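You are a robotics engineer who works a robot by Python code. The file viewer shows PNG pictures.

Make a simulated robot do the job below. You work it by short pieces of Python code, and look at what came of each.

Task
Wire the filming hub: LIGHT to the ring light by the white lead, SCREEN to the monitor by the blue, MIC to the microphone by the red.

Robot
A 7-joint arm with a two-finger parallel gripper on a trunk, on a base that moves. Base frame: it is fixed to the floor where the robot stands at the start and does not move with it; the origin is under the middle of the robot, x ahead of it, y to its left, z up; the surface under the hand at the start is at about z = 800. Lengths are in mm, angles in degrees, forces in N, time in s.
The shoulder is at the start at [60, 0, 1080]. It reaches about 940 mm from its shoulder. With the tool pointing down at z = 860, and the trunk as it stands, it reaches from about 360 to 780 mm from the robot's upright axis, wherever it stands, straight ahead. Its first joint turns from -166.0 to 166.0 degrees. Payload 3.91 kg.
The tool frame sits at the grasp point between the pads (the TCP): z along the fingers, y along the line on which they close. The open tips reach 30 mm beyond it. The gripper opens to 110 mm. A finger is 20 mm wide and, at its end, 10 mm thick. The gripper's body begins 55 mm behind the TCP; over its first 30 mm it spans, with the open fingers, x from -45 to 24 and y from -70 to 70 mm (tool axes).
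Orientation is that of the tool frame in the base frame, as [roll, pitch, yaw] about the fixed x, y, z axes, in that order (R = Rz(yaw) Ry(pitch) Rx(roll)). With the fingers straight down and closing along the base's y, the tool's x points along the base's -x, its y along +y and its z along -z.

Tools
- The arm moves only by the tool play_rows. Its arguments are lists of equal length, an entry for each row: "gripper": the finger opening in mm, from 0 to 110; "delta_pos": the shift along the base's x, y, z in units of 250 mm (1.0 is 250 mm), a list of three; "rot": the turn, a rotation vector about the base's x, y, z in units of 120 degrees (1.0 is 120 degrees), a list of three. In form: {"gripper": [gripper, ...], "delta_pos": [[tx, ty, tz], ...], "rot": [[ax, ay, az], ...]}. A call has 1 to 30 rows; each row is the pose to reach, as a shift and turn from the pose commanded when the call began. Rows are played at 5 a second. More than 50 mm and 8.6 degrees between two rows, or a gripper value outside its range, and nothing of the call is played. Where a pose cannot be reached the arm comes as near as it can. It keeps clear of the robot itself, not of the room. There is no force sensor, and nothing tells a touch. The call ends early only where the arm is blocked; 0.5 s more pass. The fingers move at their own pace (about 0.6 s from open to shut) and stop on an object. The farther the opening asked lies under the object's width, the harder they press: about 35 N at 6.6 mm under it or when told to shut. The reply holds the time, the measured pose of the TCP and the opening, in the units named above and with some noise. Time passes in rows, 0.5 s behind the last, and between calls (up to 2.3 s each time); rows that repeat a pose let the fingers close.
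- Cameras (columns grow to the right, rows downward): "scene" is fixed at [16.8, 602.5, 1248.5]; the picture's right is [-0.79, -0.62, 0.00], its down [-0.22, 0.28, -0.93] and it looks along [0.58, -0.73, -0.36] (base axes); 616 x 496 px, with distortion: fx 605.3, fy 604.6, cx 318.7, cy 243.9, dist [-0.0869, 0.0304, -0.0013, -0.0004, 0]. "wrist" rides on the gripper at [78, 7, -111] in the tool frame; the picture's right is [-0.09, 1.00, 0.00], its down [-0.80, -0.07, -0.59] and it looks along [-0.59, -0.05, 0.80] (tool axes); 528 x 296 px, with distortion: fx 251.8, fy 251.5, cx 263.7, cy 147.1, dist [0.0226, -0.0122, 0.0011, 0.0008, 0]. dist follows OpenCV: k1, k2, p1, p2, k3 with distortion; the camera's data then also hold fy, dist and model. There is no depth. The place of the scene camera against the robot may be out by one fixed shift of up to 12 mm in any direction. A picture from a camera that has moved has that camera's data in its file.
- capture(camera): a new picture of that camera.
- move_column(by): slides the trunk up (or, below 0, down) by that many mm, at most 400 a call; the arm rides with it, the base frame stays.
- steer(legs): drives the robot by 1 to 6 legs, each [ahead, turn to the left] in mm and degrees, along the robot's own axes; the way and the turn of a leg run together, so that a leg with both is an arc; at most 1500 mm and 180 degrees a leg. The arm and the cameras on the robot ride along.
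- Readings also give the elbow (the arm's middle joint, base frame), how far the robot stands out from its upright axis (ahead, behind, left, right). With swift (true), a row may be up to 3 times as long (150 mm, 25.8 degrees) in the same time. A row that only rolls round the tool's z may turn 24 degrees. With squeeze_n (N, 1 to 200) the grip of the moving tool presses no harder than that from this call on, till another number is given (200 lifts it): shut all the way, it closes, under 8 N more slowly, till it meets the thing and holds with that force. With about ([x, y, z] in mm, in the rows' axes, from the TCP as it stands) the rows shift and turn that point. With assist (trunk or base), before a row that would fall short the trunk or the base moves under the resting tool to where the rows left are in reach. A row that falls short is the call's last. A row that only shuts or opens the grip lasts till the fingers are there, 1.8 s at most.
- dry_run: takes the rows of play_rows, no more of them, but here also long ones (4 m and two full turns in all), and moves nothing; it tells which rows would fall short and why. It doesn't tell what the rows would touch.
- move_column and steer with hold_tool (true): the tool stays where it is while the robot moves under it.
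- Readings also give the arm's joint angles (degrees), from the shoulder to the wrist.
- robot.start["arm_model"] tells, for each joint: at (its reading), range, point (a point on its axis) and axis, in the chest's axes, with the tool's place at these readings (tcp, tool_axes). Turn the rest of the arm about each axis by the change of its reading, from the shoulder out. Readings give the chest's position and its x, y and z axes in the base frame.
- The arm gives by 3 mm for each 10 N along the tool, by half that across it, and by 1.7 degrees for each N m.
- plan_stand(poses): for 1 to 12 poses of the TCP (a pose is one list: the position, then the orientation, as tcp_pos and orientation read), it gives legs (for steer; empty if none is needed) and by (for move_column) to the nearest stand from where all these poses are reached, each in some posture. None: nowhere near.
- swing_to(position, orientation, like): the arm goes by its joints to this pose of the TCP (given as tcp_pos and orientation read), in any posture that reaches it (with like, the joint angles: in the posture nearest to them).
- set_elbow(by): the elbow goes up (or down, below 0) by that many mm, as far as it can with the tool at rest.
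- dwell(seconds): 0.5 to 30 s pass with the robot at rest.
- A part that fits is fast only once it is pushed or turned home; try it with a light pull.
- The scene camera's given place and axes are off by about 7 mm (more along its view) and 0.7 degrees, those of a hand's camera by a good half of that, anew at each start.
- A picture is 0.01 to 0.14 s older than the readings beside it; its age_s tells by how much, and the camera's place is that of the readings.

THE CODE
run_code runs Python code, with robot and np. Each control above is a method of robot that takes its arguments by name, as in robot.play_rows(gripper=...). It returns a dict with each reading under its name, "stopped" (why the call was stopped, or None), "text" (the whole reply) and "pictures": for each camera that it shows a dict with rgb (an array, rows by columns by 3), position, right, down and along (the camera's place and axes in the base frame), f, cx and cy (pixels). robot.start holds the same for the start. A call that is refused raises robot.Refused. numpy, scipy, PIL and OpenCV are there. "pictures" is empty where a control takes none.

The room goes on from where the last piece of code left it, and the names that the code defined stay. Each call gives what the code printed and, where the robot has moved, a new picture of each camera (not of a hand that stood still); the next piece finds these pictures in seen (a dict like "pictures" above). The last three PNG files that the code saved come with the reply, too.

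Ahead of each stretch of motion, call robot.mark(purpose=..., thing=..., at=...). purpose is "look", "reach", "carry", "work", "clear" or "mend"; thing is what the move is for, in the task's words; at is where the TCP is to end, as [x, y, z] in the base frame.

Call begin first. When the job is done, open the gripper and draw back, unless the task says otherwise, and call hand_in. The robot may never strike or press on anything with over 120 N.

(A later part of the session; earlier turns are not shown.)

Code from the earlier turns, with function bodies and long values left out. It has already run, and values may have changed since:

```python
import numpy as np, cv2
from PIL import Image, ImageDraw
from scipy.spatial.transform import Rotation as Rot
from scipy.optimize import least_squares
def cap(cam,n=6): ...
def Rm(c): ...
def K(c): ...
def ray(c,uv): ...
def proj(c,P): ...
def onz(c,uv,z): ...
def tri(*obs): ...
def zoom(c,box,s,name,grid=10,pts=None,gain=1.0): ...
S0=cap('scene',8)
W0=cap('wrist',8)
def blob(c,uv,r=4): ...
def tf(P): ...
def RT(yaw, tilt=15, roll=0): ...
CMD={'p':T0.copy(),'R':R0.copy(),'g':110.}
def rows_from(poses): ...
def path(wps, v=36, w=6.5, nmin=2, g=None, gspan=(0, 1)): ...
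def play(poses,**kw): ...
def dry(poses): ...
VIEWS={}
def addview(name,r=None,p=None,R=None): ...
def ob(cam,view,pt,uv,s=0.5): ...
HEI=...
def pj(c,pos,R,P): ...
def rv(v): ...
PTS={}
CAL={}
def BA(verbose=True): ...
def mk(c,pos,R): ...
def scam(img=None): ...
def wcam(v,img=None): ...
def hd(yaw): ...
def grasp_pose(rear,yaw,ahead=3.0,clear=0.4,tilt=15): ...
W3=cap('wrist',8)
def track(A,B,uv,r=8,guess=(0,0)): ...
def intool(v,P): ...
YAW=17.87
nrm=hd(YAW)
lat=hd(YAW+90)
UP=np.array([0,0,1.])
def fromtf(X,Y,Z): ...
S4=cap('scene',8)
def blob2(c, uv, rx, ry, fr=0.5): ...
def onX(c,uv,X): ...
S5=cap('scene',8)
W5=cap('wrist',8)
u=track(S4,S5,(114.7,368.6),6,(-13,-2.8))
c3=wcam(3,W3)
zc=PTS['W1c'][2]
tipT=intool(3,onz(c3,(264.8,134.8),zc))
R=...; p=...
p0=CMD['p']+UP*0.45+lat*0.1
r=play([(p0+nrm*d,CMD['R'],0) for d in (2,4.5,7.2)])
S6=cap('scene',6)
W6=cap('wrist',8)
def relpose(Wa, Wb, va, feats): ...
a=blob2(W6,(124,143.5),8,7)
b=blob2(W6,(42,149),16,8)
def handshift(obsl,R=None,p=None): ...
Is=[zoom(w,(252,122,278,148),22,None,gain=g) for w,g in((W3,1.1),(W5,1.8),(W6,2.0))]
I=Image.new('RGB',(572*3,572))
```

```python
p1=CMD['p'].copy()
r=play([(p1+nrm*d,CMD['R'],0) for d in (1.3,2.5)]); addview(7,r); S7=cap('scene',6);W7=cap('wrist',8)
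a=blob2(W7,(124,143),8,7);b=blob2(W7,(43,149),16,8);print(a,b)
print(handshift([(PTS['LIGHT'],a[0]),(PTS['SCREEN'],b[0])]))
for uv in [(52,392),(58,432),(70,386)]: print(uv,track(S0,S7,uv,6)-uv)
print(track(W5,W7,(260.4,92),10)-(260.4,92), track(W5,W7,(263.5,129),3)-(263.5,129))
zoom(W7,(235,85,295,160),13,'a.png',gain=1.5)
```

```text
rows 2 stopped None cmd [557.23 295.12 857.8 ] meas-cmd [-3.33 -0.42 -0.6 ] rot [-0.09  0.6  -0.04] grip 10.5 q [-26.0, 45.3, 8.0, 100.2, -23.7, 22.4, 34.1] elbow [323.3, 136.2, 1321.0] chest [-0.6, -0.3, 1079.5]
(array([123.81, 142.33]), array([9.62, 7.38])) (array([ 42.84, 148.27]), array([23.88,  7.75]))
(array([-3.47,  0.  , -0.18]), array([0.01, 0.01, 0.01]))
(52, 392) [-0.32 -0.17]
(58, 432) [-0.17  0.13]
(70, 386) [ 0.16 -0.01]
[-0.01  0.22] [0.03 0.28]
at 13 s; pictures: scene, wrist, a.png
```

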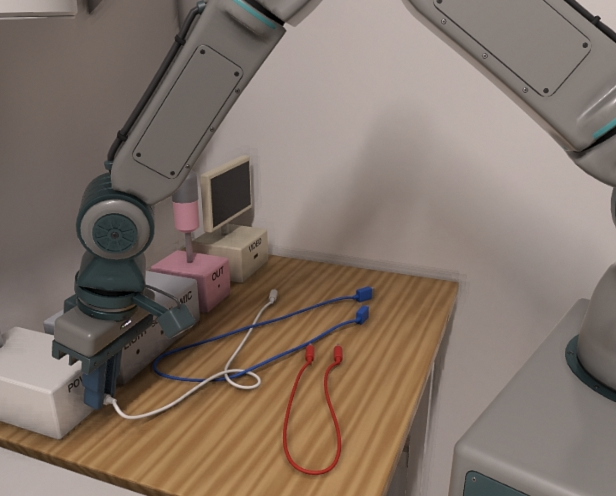

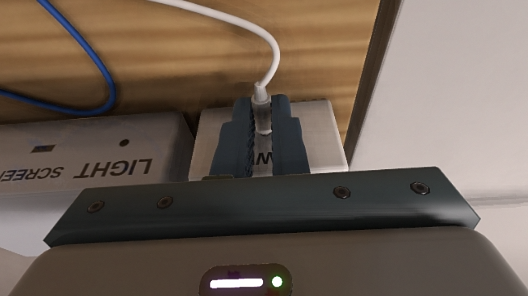

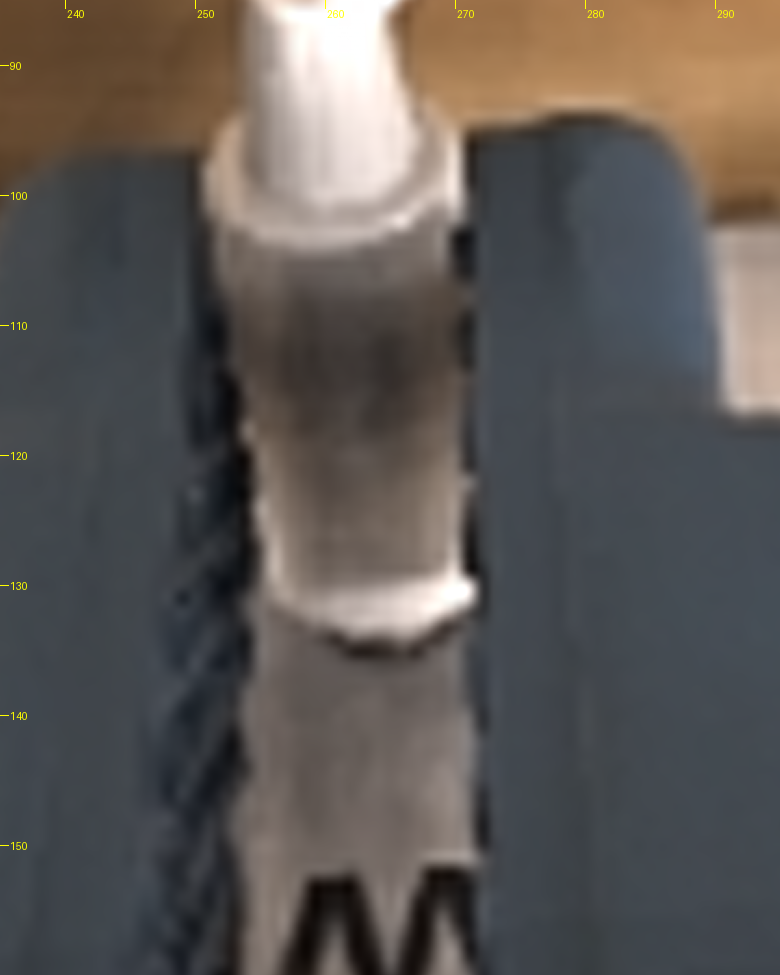

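```python
p1=CMD['p'].copy()
r=play([(p1+nrm*d,CMD['R'],0) for d in (2.5,5,7,8)]); addview(8,r); S8=cap('scene',6);W8=cap('wrist',8)
def sock_obs(W,keys,lag=3):
    c=wcam((CMD['p']-nrm*lag,CMD['R'])); o=[]
    for k in keys:
        u=proj(c,PTS[k])[0]
        rx,ry={'SCREEN':(17,8),'VIDEO':(17,8)}.get(k,(8,7))
        g=cv2.GaussianBlur(W['rgb'].mean(2).astype(np.float32),(0,0),1.5); x,y=int(round(u[0])),int(round(u[1]))
        if k not in('SCREEN','VIDEO'):
            s=g[y-4:y+5,x-4:x+5]; iy,ix=np.unravel_index(s.argmin(),s.shape); u=np.array([x-4+ix,y-4+iy],float)
        b=blob2(W,u,rx,ry); o.append((PTS[k],b[0]))
    return o
hs=handshift(sock_obs(W8,['LIGHT','SCREEN'])); print(hs,'depth',tf(CMD['p']+CMD['R']@tipT-PTS['POWER'])+hs[0])
for uv in [(52,392),(58,432)]: print(uv,track(S0,S8,uv,6)-uv)
print(track(W5,W8,(260.4,92),10)-(260.4,92))
zoom(W8,(235,75,295,160),11,'a.png',gain=1.5)
zoom(S8,(65,370,135,425),14,'b.png',gain=1.3)
```

```text
rows 4 stopped None cmd [564.85 297.57 857.8 ] meas-cmd [-6.95 -1.27 -0.2 ] rot [-0.28  0.86  0.03] grip 10.5 q [-25.6, 46.0, 8.5, 98.7, -23.5, 23.7, 33.5] elbow [323.7, 133.8, 1315.8] chest [-0.9, -0.5, 1079.5]
(array([-6.2 ,  0.  , -0.05]), array([-0.04, -0.  , -0.02])) depth [ 8.07 -0.22  0.29]
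(52, 392) [-0.28 -0.2 ]
(58, 432) [-0.15  0.12]
[-0.08  0.22]
at 14 s; pictures: scene, wrist, a.png, b.png
```

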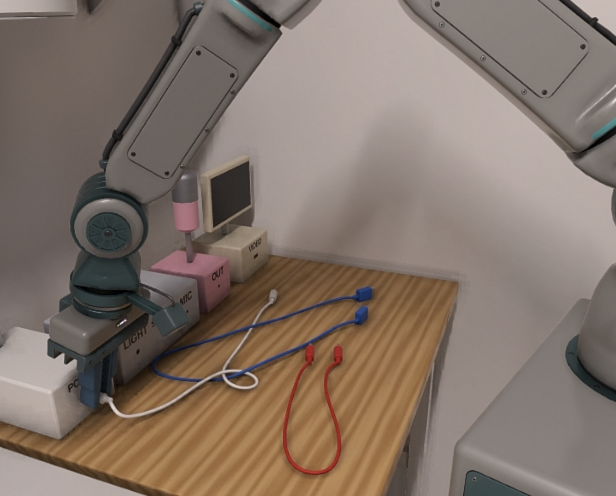

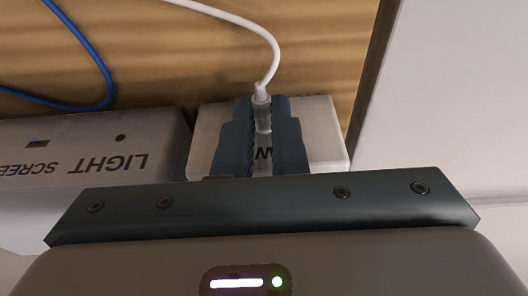

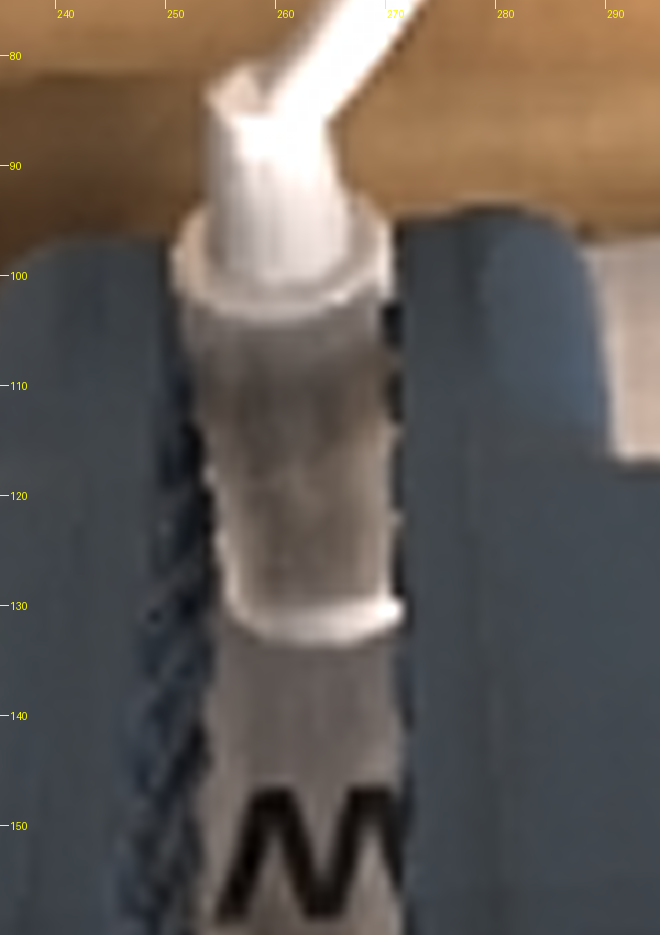

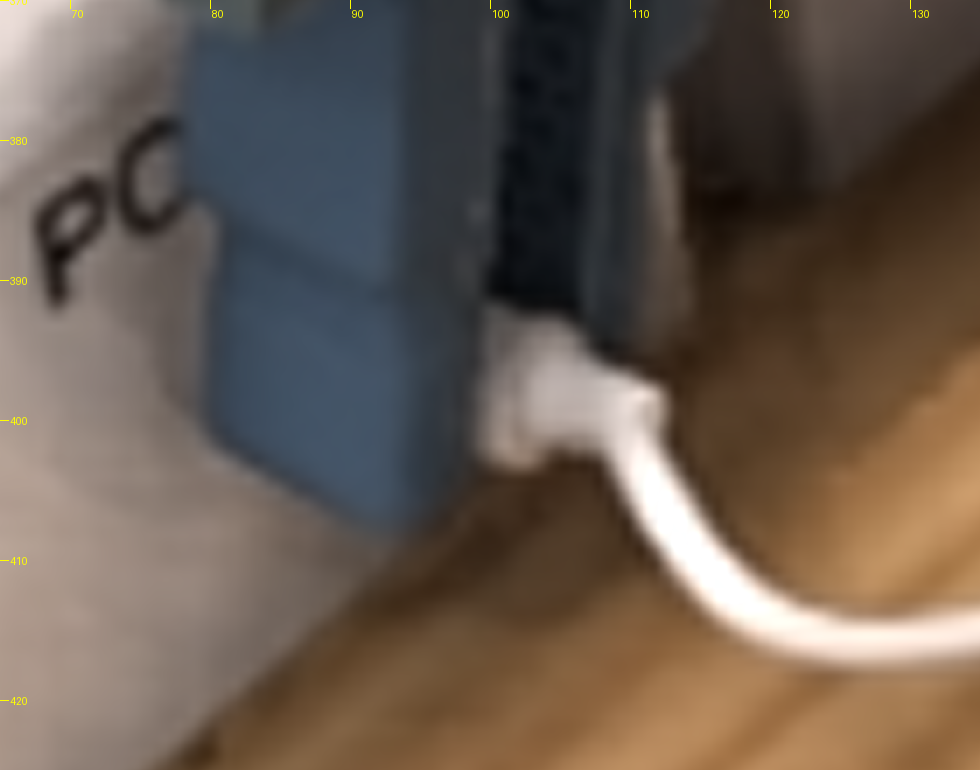

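```python
p1=CMD['p'].copy()
r=play([(p1+nrm*1.6,CMD['R'],0)]); S9=cap('scene',6);W9=cap('wrist',8)
hs=handshift(sock_obs(W9,['LIGHT','SCREEN'],7)); print(hs,'depth',tf(CMD['p']+CMD['R']@tipT-PTS['POWER'])+hs[0])
for uv in [(52,392),(58,432)]: print(uv,track(S0,S9,uv,6)-uv)
print(track(W5,W9,(260.4,92),10)-(260.4,92), 'W letter',track(W8,W9,(263,152),6)-(263,152),'plug in scene',track(S8,S9,(105,399),5)-(105,399))
```

```text
rows 1 stopped None cmd [566.37 298.06 857.8 ] meas-cmd [-8.37 -1.76 -0.2 ] rot [-0.34  1.05  0.13] grip 10.5 q [-25.5, 46.0, 8.6, 98.6, -23.4, 23.9, 33.3] elbow [329.2, 135.6, 1316.5] chest [-2.0, -0.4, 1079.1]
(array([-7.64, -0.07, -0.09]), array([-0.04, -0.  , -0.02])) depth [ 8.23 -0.28  0.25]
(52, 392) [-0.26 -0.21]
(58, 432) [-0.13  0.12]
[-0.08  0.21] W letter [ 0.01 -0.08] plug in scene [ 0.01 -0.09]
at 14 s; pictures: scene, wrist
```

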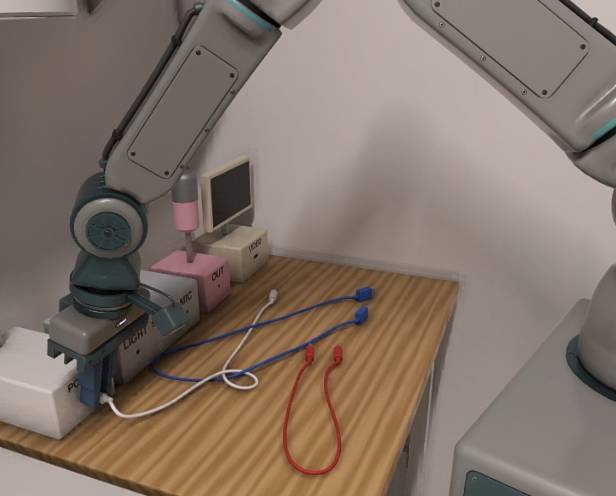

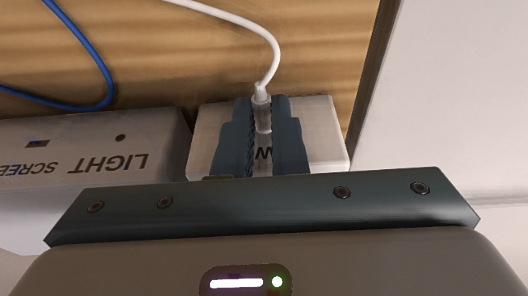

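```python
p1=CMD['p'].copy()
r=play([(p1-nrm*d,CMD['R'],0) for d in (4.5,8.6)]); S10=cap('scene',6);W10=cap('wrist',8)
hs=handshift(sock_obs(W10,['LIGHT','SCREEN'],0)); print(hs,'depth',tf(CMD['p']+CMD['R']@tipT-PTS['POWER'])+hs[0])
print(track(W5,W10,(260.4,92),10)-(260.4,92), 'W letter',track(W8,W10,(263,152),6)-(263,152),'plug in scene',track(S8,S10,(105,399),5)-(105,399))
zoom(S10,(200,265,400,400),7,'a.png',gain=1.3)
```

```text
rows 2 stopped None cmd [558.19 295.42 857.8 ] meas-cmd [-0.69  0.68 -0.6 ] rot [ 0.25  0.18 -0.09] grip 10.5 q [-26.2, 45.4, 7.8, 99.9, -23.7, 22.0, 34.1] elbow [327.6, 135.2, 1317.0] chest [0.9, 0.2, 1080.1]
(array([ 0.53,  0.02, -0.19]), array([0.06, 0.03, 0.02])) depth [ 7.8  -0.2   0.15]
[-0.03  0.21] W letter [0.25 0.38] plug in scene [0.16 0.44]
at 15 s; pictures: scene, wrist, a.png
```

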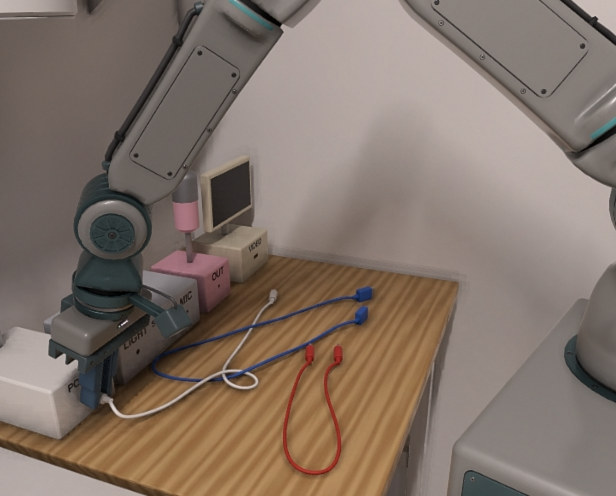

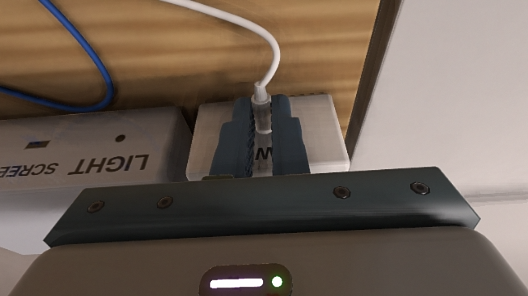

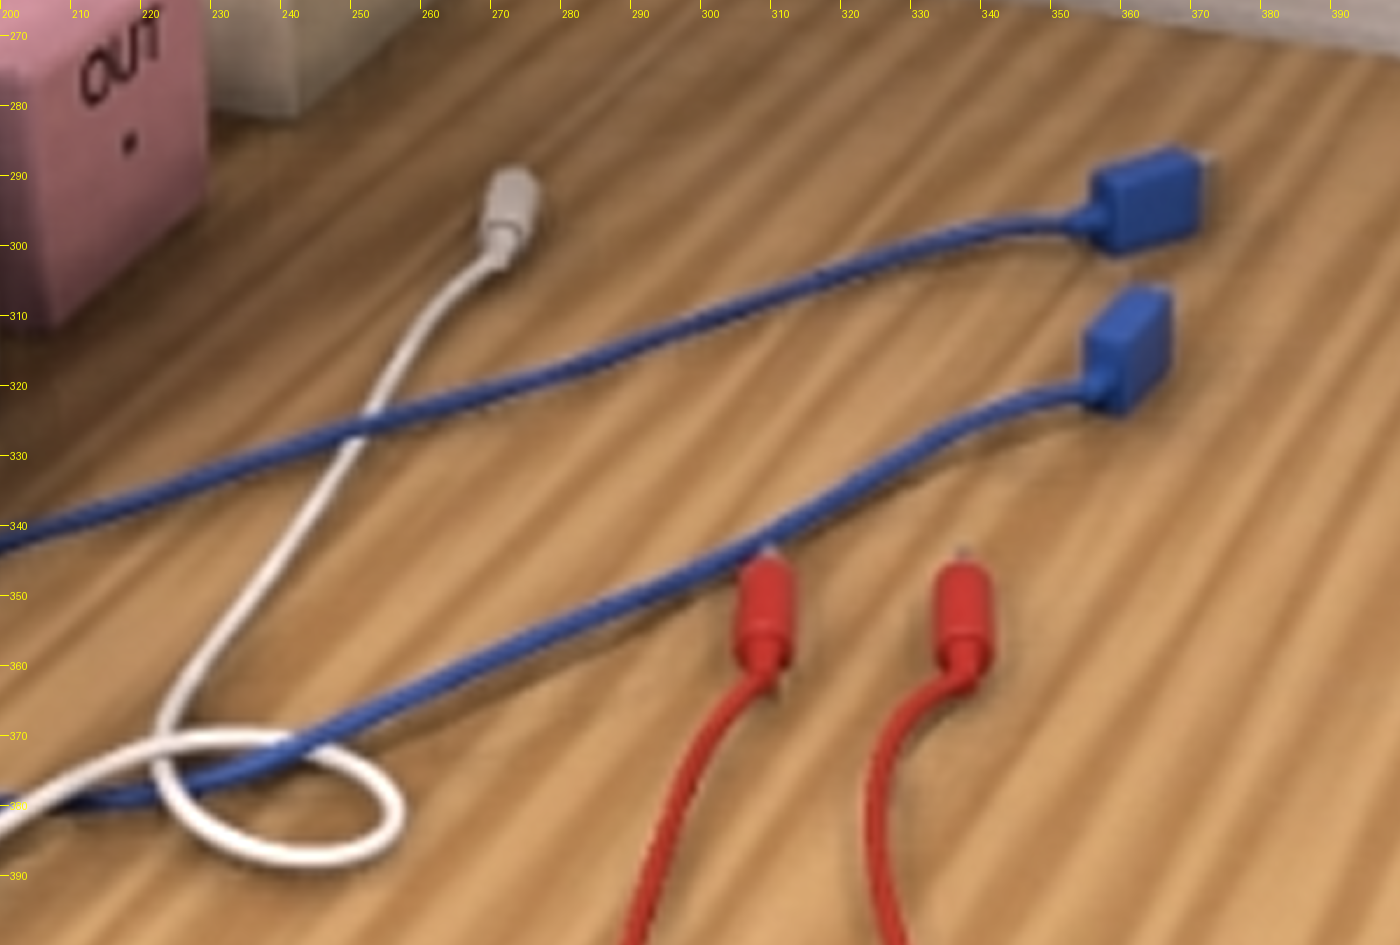

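```python
sc=scam(S10); a=onz(sc,(271.9,298.2),806); b=onz(sc,(273.6,291.6),806); e=onz(sc,(271.0,301.8),806); ctr=onz(sc,(272.8,294.8),806)
print(a,b,e,ctr,tf(ctr),np.degrees(np.arctan2(*(b-e)[[1,0]])))
yw=np.degrees(np.arctan2(*(b-e)[[1,0]])); pg,Rg=grasp_pose(ctr-hd(yw)*13,yw)
pre=pg-Rg[:,2]*55
p1=CMD['p']+nrm*0.5
robot.mark(purpose='clear',thing='white plug in POWER',at=(p1-CMD['R'][:,2]*45).tolist())
r=play([(p1,CMD['R'],26)])
up=p1-CMD['R'][:,2]*45
ps=path([(up,CMD['R']),(fromtf(555,20,925),RT(0,15)),(fromtf(550,-150,915),RT(yw+15,15)),(pre,Rg)],v=36); dry(ps)
robot.mark(purpose='reach',thing='white lead, second plug',at=pg.tolist())
r=play(ps); addview(11,r); S11=cap('scene',6);W11=cap('wrist',8)
zoom(W11,(215,30,315,130),10,'a.png',gain=1.3)
zoom(S11,(60,360,160,430),12,'b.png',gain=1.2)
```

```text
[613.33 -55.39 806.  ] [627.69 -75.43 806.  ] [605.74 -44.87 806.  ] [620.62 -65.62 806.  ] [ 570.54 -252.9   806.  ] -54.32187239796467
rows 1 stopped None cmd [558.66 295.58 857.8 ] meas-cmd [ 0.44  0.12 -0.1 ] rot [0.25 0.18 0.01] grip 25.6 q [-26.2, 45.5, 7.8, 99.8, -23.7, 22.0, 34.1] elbow [325.5, 133.3, 1322.0] chest [0.6, 0.1, 1080.1]
every row is in reach
rows 17 stopped None cmd [607.47 -47.32 885.44] meas-cmd [1.83 1.42 0.26] rot [ 0.11  0.19 -0.2 ] grip 25.6 q [-8.7, 41.8, -12.4, 102.2, -8.1, 28.2, 61.3] elbow [340.8, 34.0, 1338.2] chest [-0.1, 0.1, 1079.9]
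at 19 s; pictures: scene, wrist, a.png, b.png
```

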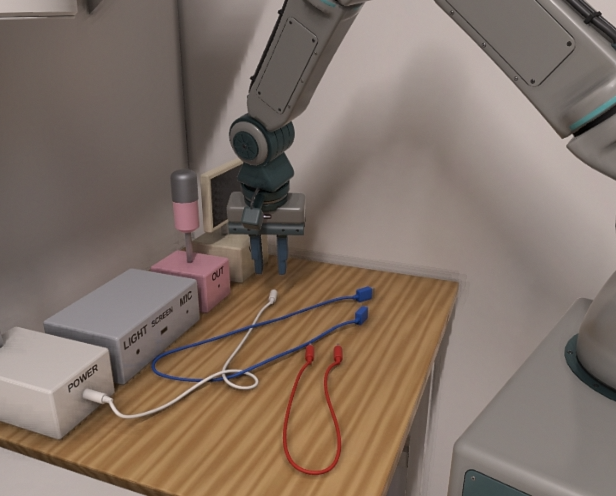

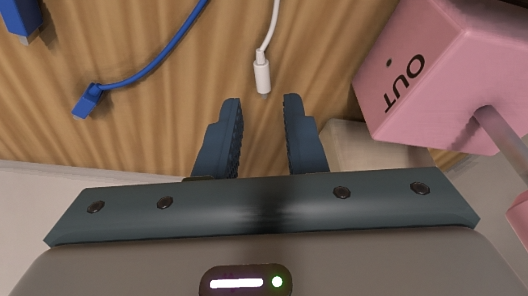

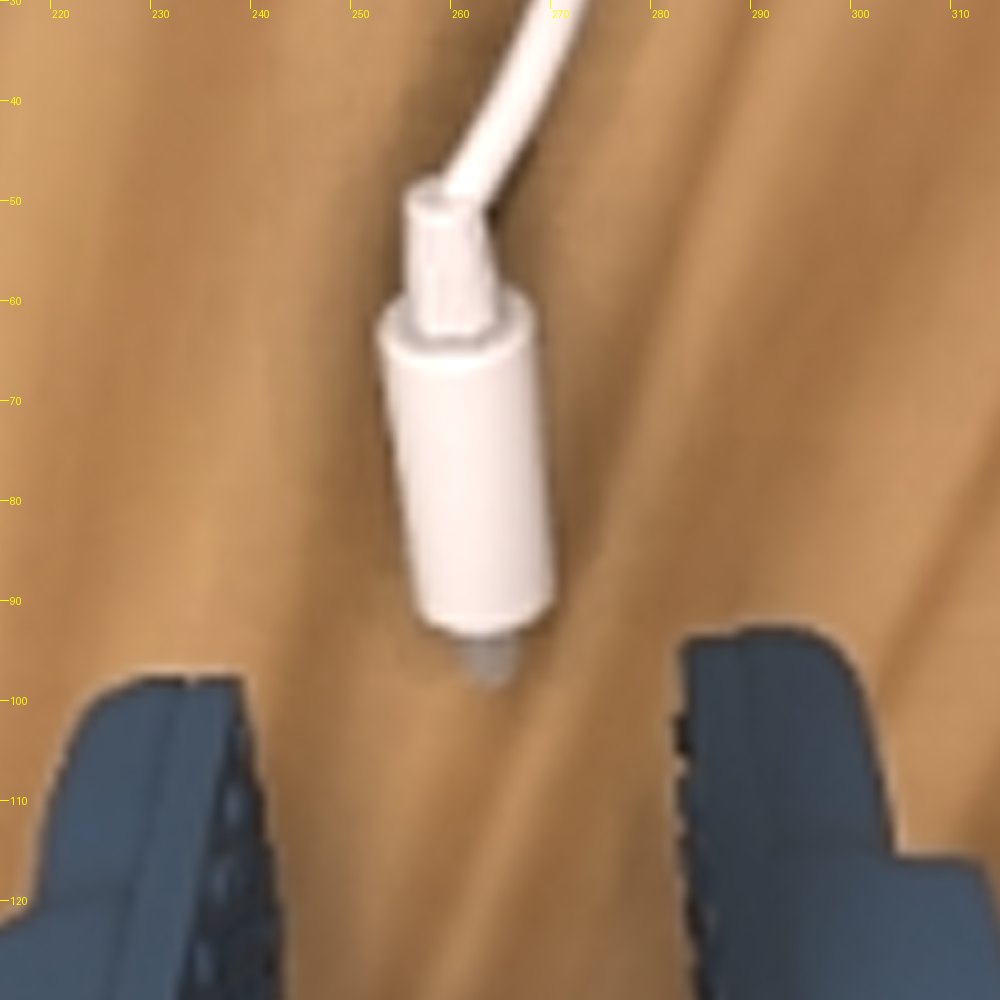

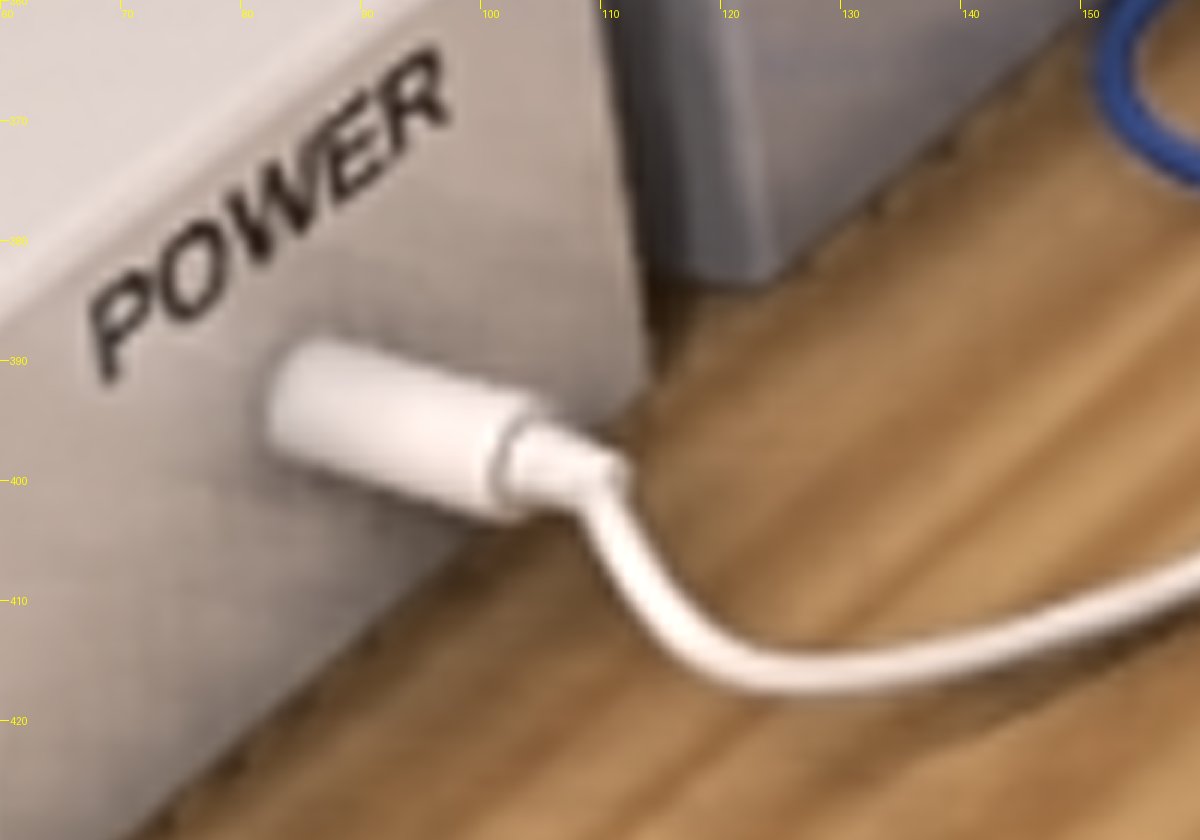

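```python
print(r['text'])
b=blob2(W11,(389,63.5),6,7); print(b, proj(wcam(11),PTS['OUT']))
ob('W',11,'OUT',b[0],.25)
p,R=VIEWS[11]; tp=np.array([[23.3,y,-63.95] for y in(-45.77,-25,25,45.77)])
for i,uv in enumerate(proj(scam(),p+tp@R.T)):
    if i!=2: u=blob(S11,uv,2); print(i,uv,u); ob('S',11,('s',i),u,.3)
ob('W',11,'W2c_b',(261.7,76.3),.5); ob('S',None,'W2c_b',(272.8,294.8),.5); HEI['W2c_b']=(5.7,.4)
BA(False); print(CAL['V'][11][0]-CMD['p'])
c=wcam(11,W11); zc=806.05
Q=np.array([onz(c,u,zc) for u in [(260.4,62.4),(263.2,89.2),(264,96.8),(259.2,50.0)]]); d=Q[2]-Q[3]; yw=np.degrees(np.arctan2(d[1],d[0])); print(Q,yw,np.linalg.norm(Q[2]-Q[0]))
pg,Rg=grasp_pose(Q[0],yw,ahead=2.5,clear=0.4); print(pg)
robot.mark(purpose='reach',thing='white lead, second plug',at=pg.tolist())
r=play(path([(pg-Rg[:,2]*20,Rg),(pg,Rg)],v=20,g=22,gspan=(0,0.6)))
addview(12,r); S12=cap('scene',6);W12=cap('wrist',8)
zoom(W12,(215,60,315,160),10,'a.png',gain=1.3)
```

```text
clock: 19.1
tcp_pos: [609.3, -45.9, 885.7]
orientation: [-179.9, 14.8, 125.5]
gripper_width: 25.6
joint angles: [-8.7, 41.8, -12.4, 102.2, -8.1, 28.2, 61.3]
elbow: [340.8, 34.0, 1338.2]
joints allow a turn about the tool's z of: [170.0, -280.0]
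trunk travel left (down, up): [-525.0, 85.0]
robot x, y, heading: [1.9, 1.3, -0.2]
stands out: [659.0, 253.0, 258.0, 258.0]
chest position: [-0.1, 0.1, 1079.9]
chest axes: [[1.0, 0.0, -0.0001], [0.0, 1.0, -0.0003], [0.0001, 0.0003, 1.0]]
(array([388.47,  62.32]), array([5.  , 7.38])) [[387.44  62.9 ]]
0 [296.3  230.18] [296.56 230.61]
1 [282.07 229.93] [282.51 230.28]
3 [233.88 229.09] [234.28 229.51]
cost 27.947179716468792 mount [  77.02    8.78 -112.22] [ 0.43 -0.53  0.24] +- [0.42 0.2  0.56 0.07 0.12 0.1 ] scene [ -3.55 -11.37  -7.97  -0.01   0.27  -0.  ] g [ 23.38 -63.93  25.06  45.8    9.73  29.98 800.58   0.73] +- [0.35 0.54 0.13 0.15 0.21 0.39 0.75 0.16]
big [('S', None, 'tc', array([-0.76, -1.42]))]
[ 0.76  0.38 -0.23]
[[611.47 -52.75 806.05]
 [626.07 -73.59 806.05]
 [630.8  -80.34 806.05]
 [605.68 -44.37 806.05]] -55.068040372331225 33.69414981111205
[613.87 -56.19 832.31]
rows 4 stopped None cmd [613.87 -56.19 832.31] meas-cmd [ 0.83 -0.81  1.09] rot [0.11 0.19 0.04] grip 22.9 q [-7.6, 48.6, -12.3, 100.2, -7.4, 23.5, 61.6] elbow [365.4, 33.4, 1303.1] chest [-0.0, -0.1, 1079.9]
at 20 s; pictures: scene, wrist, a.png
```

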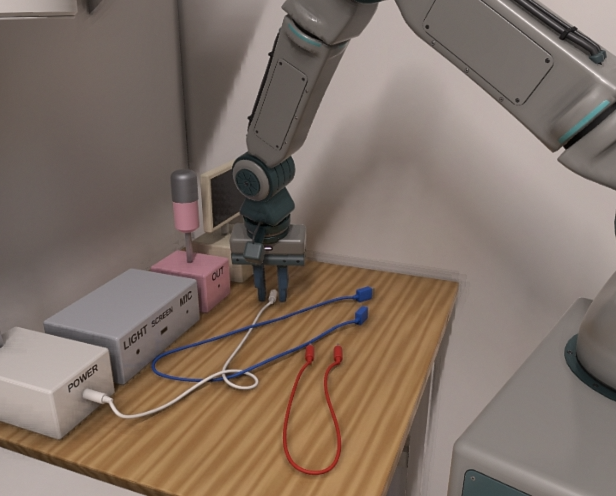

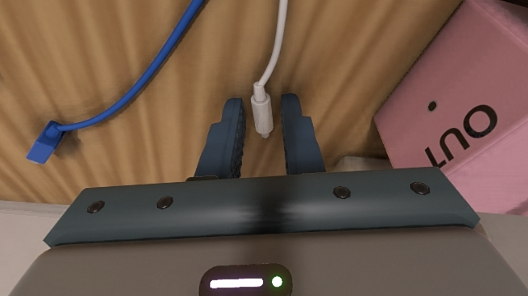

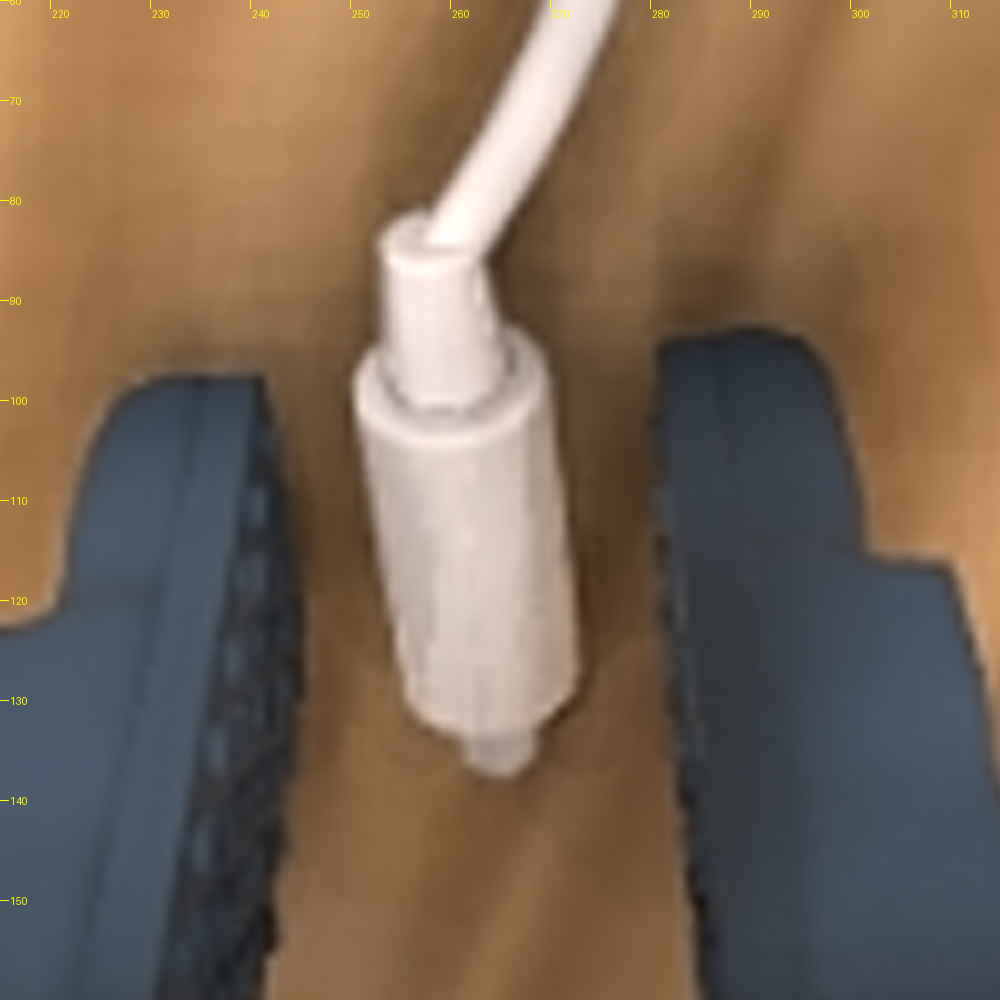

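```python
b=blob2(W12,(432.3,105.8),7,8); print(b, proj(wcam(12),PTS['OUT'])); ob('W',12,'OUT',b[0],.25)
ob('W',12,'W2c_b',(262.2,113.2),.5)
r=play([(CMD['p'],CMD['R'],0)]); addview(13,r); W13=cap('wrist',8); S13=cap('scene',6)
b=blob2(W13,(432.3,105.8),7,8); print(b); ob('W',13,'OUT',b[0],.25)
for v,S in((12,S12),(13,S13)):
    p,R=VIEWS[v]
    for i,uv in enumerate(proj(scam(),p+tp@R.T)):
        if i!=2: u=blob(S,uv,2); ob('S',v,('s',i),u,.3)
BA(False); print(CAL['V'][12][0]-CMD['p'],CAL['V'][13][0]-CMD['p'])
du=track(W3,W13,(263.8,132),5)-(263.8,132); dr=track(W3,W13,(260.4,94),9)-(260.4,94); print(du,dr)
zc=PTS['W1c'][2]
tipT1=intool(3,onz(wcam(3),(264.8,134.8),zc)); tipT=intool(13,onz(wcam(13),np.array((264.8,134.8))+du,zc)); print(tipT1,tipT)
zoom(W13,(215,60,315,160),8,'c.png',gain=1.3)
```

```text
(array([431.76, 105.74]), array([ 8.38, 10.  ])) [[432.75 103.24]]
rows 1 stopped None cmd [613.87 -56.19 832.31] meas-cmd [ 0.73 -0.61  1.29] rot [0.11 0.19 0.04] grip 10.7 q [-7.7, 48.6, -12.3, 100.2, -7.4, 23.5, 61.6] elbow [365.4, 33.4, 1303.1] chest [-0.1, 0.0, 1079.9]
(array([431.03, 105.47]), array([ 8.38, 10.  ]))
cost 32.299832187894054 mount [  77.29    8.8  -112.27] [ 0.43 -0.6   0.24] +- [0.41 0.2  0.55 0.07 0.12 0.09] scene [ -3.67 -11.46  -8.5   -0.04   0.23  -0.  ] g [ 23.53 -63.98  25.1   45.85   9.76  29.96 800.78   0.76] +- [0.34 0.54 0.13 0.13 0.21 0.39 0.73 0.16]
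big [('S', None, 'tc', array([-0.71, -1.43]))]
[ 0.26 -0.02  0.12] [0.28 0.19 0.27]
[ 0.06 -0.29] [-0.04 -0.19]
[-20.77  -0.42  31.99] [-20.98  -0.4   32.65]
at 21 s; pictures: scene, wrist, c.png
```

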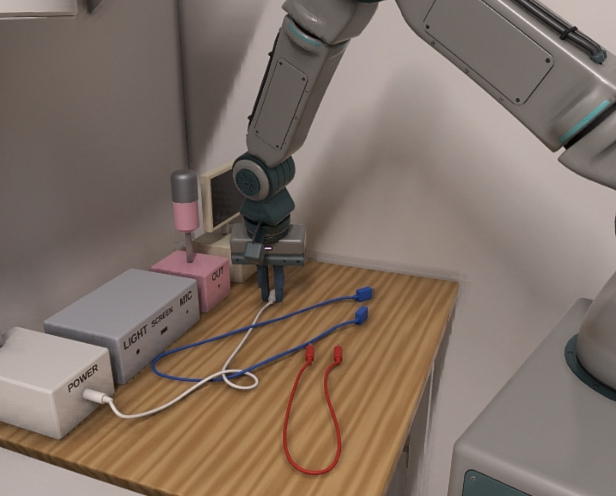

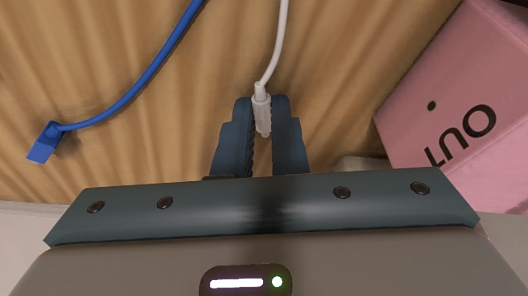

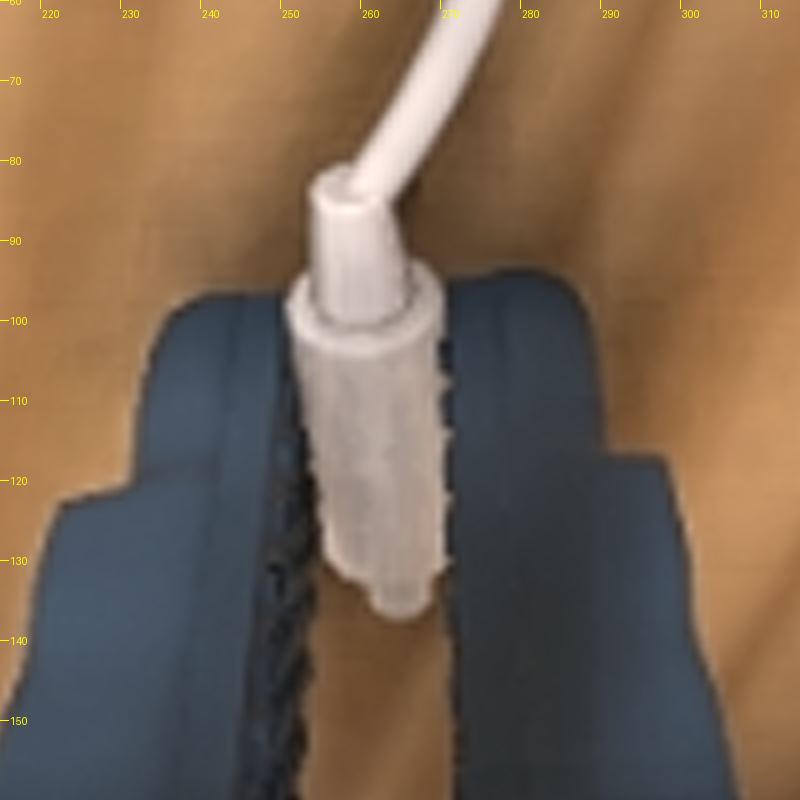

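```python
tipT=(tipT*2+tipT1)/3
Ri=RT(YAW,15); pe=PTS['LIGHT']-nrm*9-Ri@tipT
print(tf(CMD['p']),tf(pe))
ps=path([(CMD['p']+np.array([-6,8,32]),CMD['R']),(fromtf(535,-160,893),RT(-28,15)),(fromtf(540,-50,888),RT(2,15)),(fromtf(570,5,866),RT(16,15)),(pe,Ri)],v=26)
dry(ps)
robot.mark(purpose='carry',thing='white lead to LIGHT of the hub',at=pe.tolist())
r=play(ps); addview(14,r); S14=cap('scene',8);W14=cap('wrist',8)
zoom(W14,(235,75,295,160),11,'a.png',gain=1.5)
zoom(S14,(60,260,400,440),5,'b.png',grid=20,gain=1.2)
```

```text
[ 567.01 -241.85  832.31] [605.41  10.16 857.8 ]
every row is in reach
rows 18 stopped None cmd [573.08 195.45 857.8 ] meas-cmd [-0.98  0.55  1.  ] rot [-0.06 -0.12 -0.3 ] grip 10.7 q [-12.4, 42.8, 11.5, 106.9, -28.4, 17.7, 28.4] elbow [338.4, 68.7, 1332.3] chest [-1.4, -0.4, 1080.1]
at 25 s; pictures: scene, wrist, a.png, b.png
```

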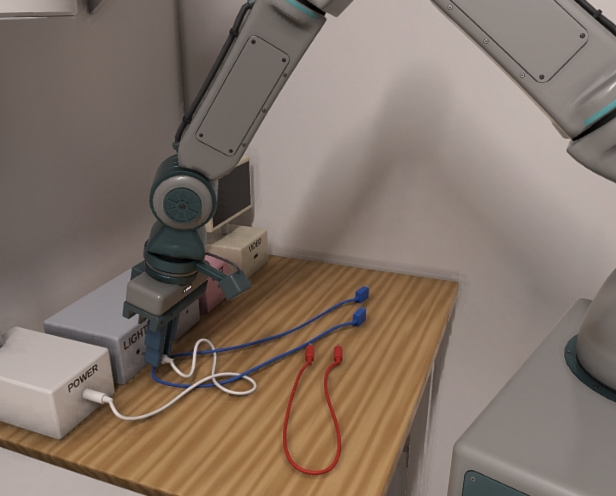

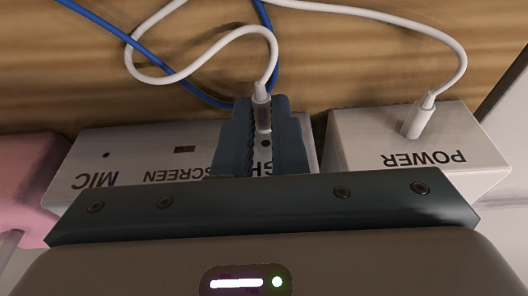

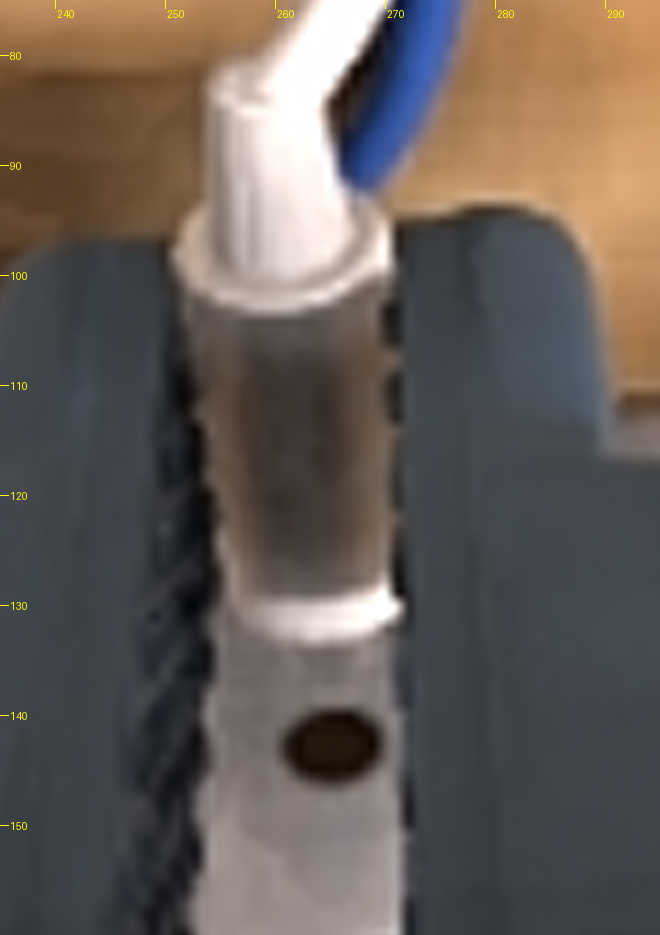

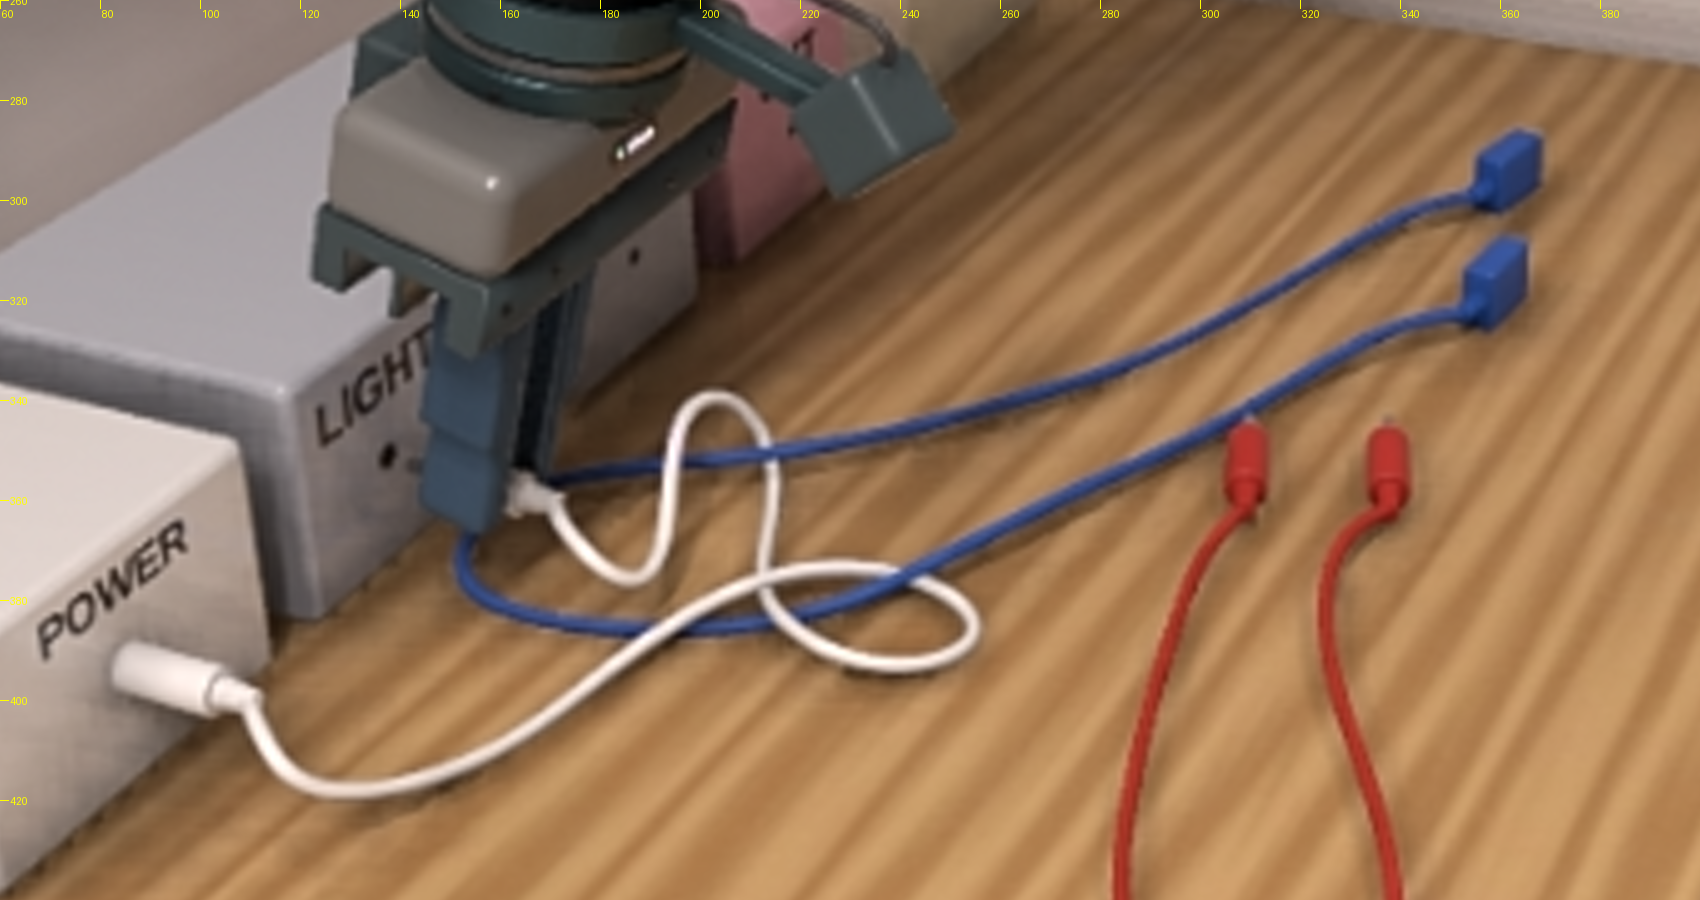

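```python
for k,uv,rx,ry in [('LIGHT',(265.2,142.8),6,6),('SCREEN',(184.5,149),16,7),('MIC',(106,155),7,6)]:
    b=blob2(W14,uv,rx,ry,0.45); print(k,b,proj(wcam(14),PTS[k])); ob('W',14,k,b[0],.2)
p,R=VIEWS[14]
for i,uv in enumerate(proj(scam(),p+tp@R.T)):
    if i>=2: u=blob(S14,uv,2); print(uv,u); ob('S',14,('s',i),u,.4)
BA(False)
dr=track(W13,W14,(260.4,94),7)-(260.4,94); print('plug shift',dr)
p,R=CAL['V'][14]; print('socket - tip',tf(PTS['LIGHT']-(p+R@tipT)),'view-cmd',tf(p-CMD['p']))
ax=-R@np.array([np.cos(np.radians(15)),0,-np.sin(np.radians(15))])
pp=proj(scam(),[p+R@tipT-ax*d for d in (0,3,33.5,43.6)]+[PTS['LIGHT']]); print(pp)
zoom(S14,(130,338,178,370),32,'b.png',gain=1.6,pts=pp)
```

```text
LIGHT (array([265.23, 142.81]), array([9.  , 6.62])) [[265.56 142.46]]
SCREEN (array([183.99, 148.72]), array([21.25,  7.5 ])) [[184.82 148.32]]
MIC (array([105.6 , 154.52]), array([6.12, 4.25])) [[106.6  154.08]]
[171.58 313.58] [170.78 313.23]
[161.37 321.59] [161.31 321.95]
cost 35.330769649212186 mount [  77.15    8.82 -112.23] [ 0.44 -0.56  0.25] +- [0.39 0.19 0.54 0.07 0.11 0.09] scene [ -3.42 -11.5   -8.78  -0.05   0.22  -0.02] g [ 23.42 -63.91  25.1   45.84   9.75  29.97 800.8    0.75] +- [0.33 0.53 0.12 0.13 0.21 0.39 0.72 0.15]
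big [('S', None, 'tc', array([-0.72, -1.4 ]))]
plug shift [ 1.58 -0.92]
socket - tip [ 9.17 -0.57 -0.15] view-cmd [-0.24  0.64  0.32]
[[143.11 352.74]
 [145.06 353.19]
 [165.26 357.85]
 [172.08 359.41]
 [137.44 351.26]]
at 25 s; pictures: b.png
```

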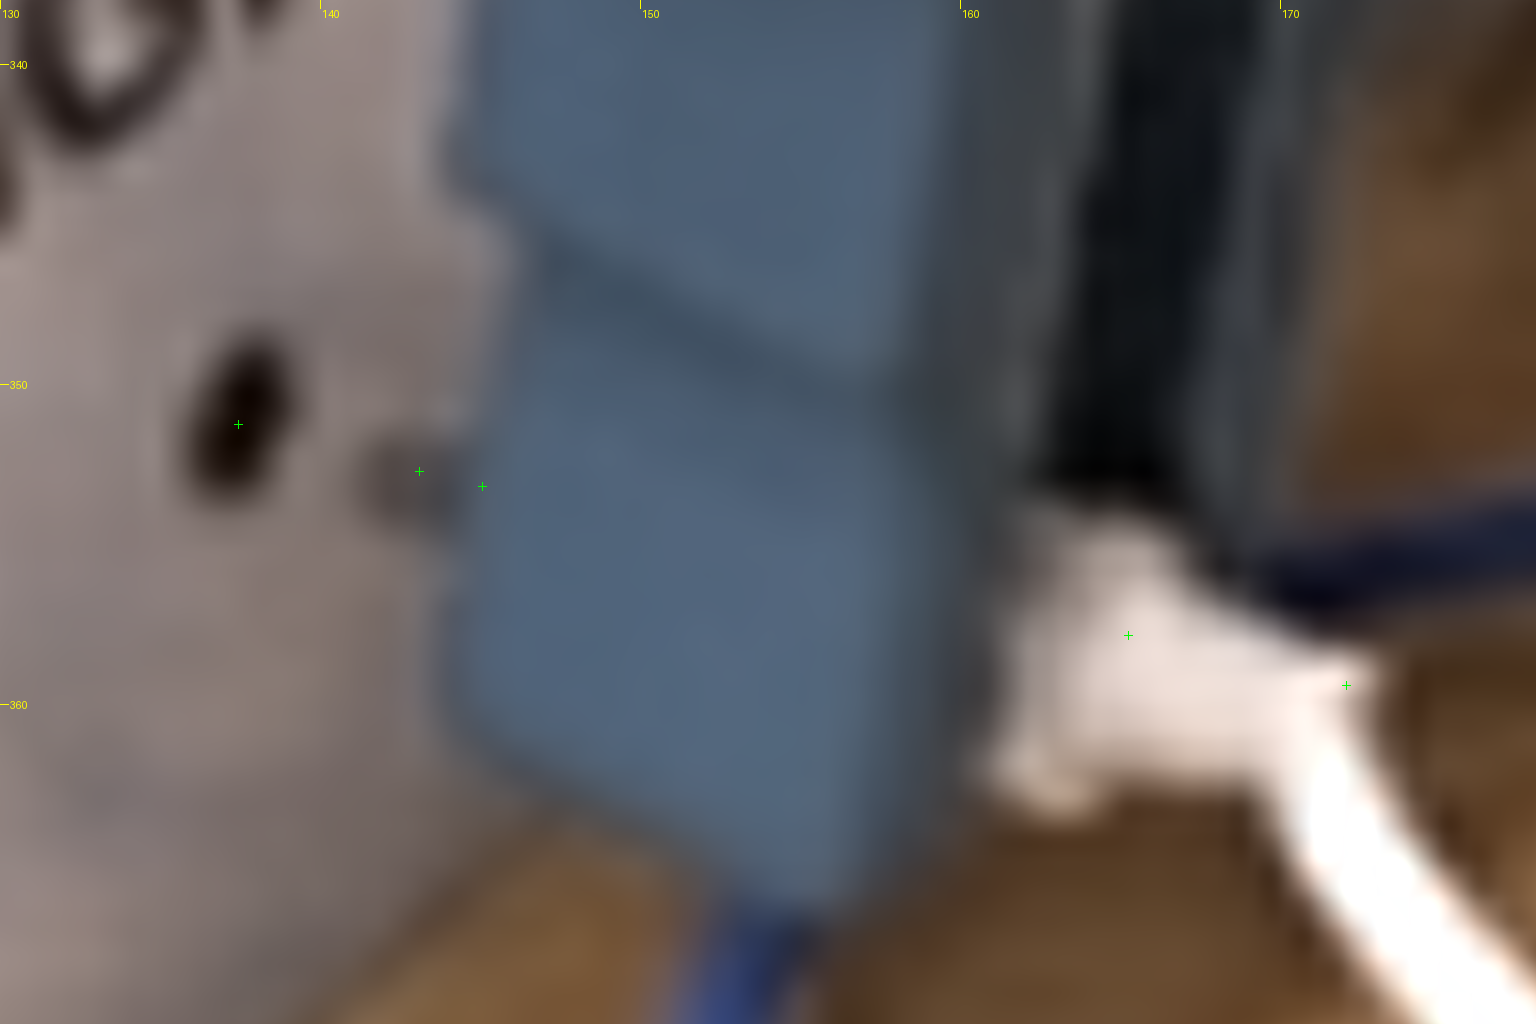

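```python
p0=CMD['p']+UP*0.05-lat*0.55
robot.mark(purpose='work',thing='white plug into LIGHT of the hub',at=(p0+nrm*17.2).tolist())
r=play([(p0+nrm*d,CMD['R'],0) for d in (3,6.5,9.5,12,14.2)]); S15=cap('scene',6);W15=cap('wrist',8)
def depth(W,keys,tgt,lag):
    o=sock_obs(W,keys,lag); hs=handshift(o); d=tf(CMD['p']+CMD['R']@tipT-PTS[tgt])+hs[0]; print('lag',hs[0],'depth',d); return d,hs[0]
depth(W15,['SCREEN','MIC'],'LIGHT',3)
zoom(W15,(235,75,295,160),11,'a.png',gain=1.5)
```

```text
rows 5 stopped None cmd [586.77 199.28 857.85] meas-cmd [-3.67 -0.08 -0.45] rot [-0.12  0.38 -0.27] grip 10.7 q [-11.6, 44.1, 12.6, 104.0, -27.9, 20.0, 27.2] elbow [343.1, 65.7, 1328.6] chest [-1.0, -0.8, 1079.5]
lag [-3.57  0.31  0.35] depth [ 1.72 -0.22  0.25]
at 26 s; pictures: scene, wrist, a.png
```

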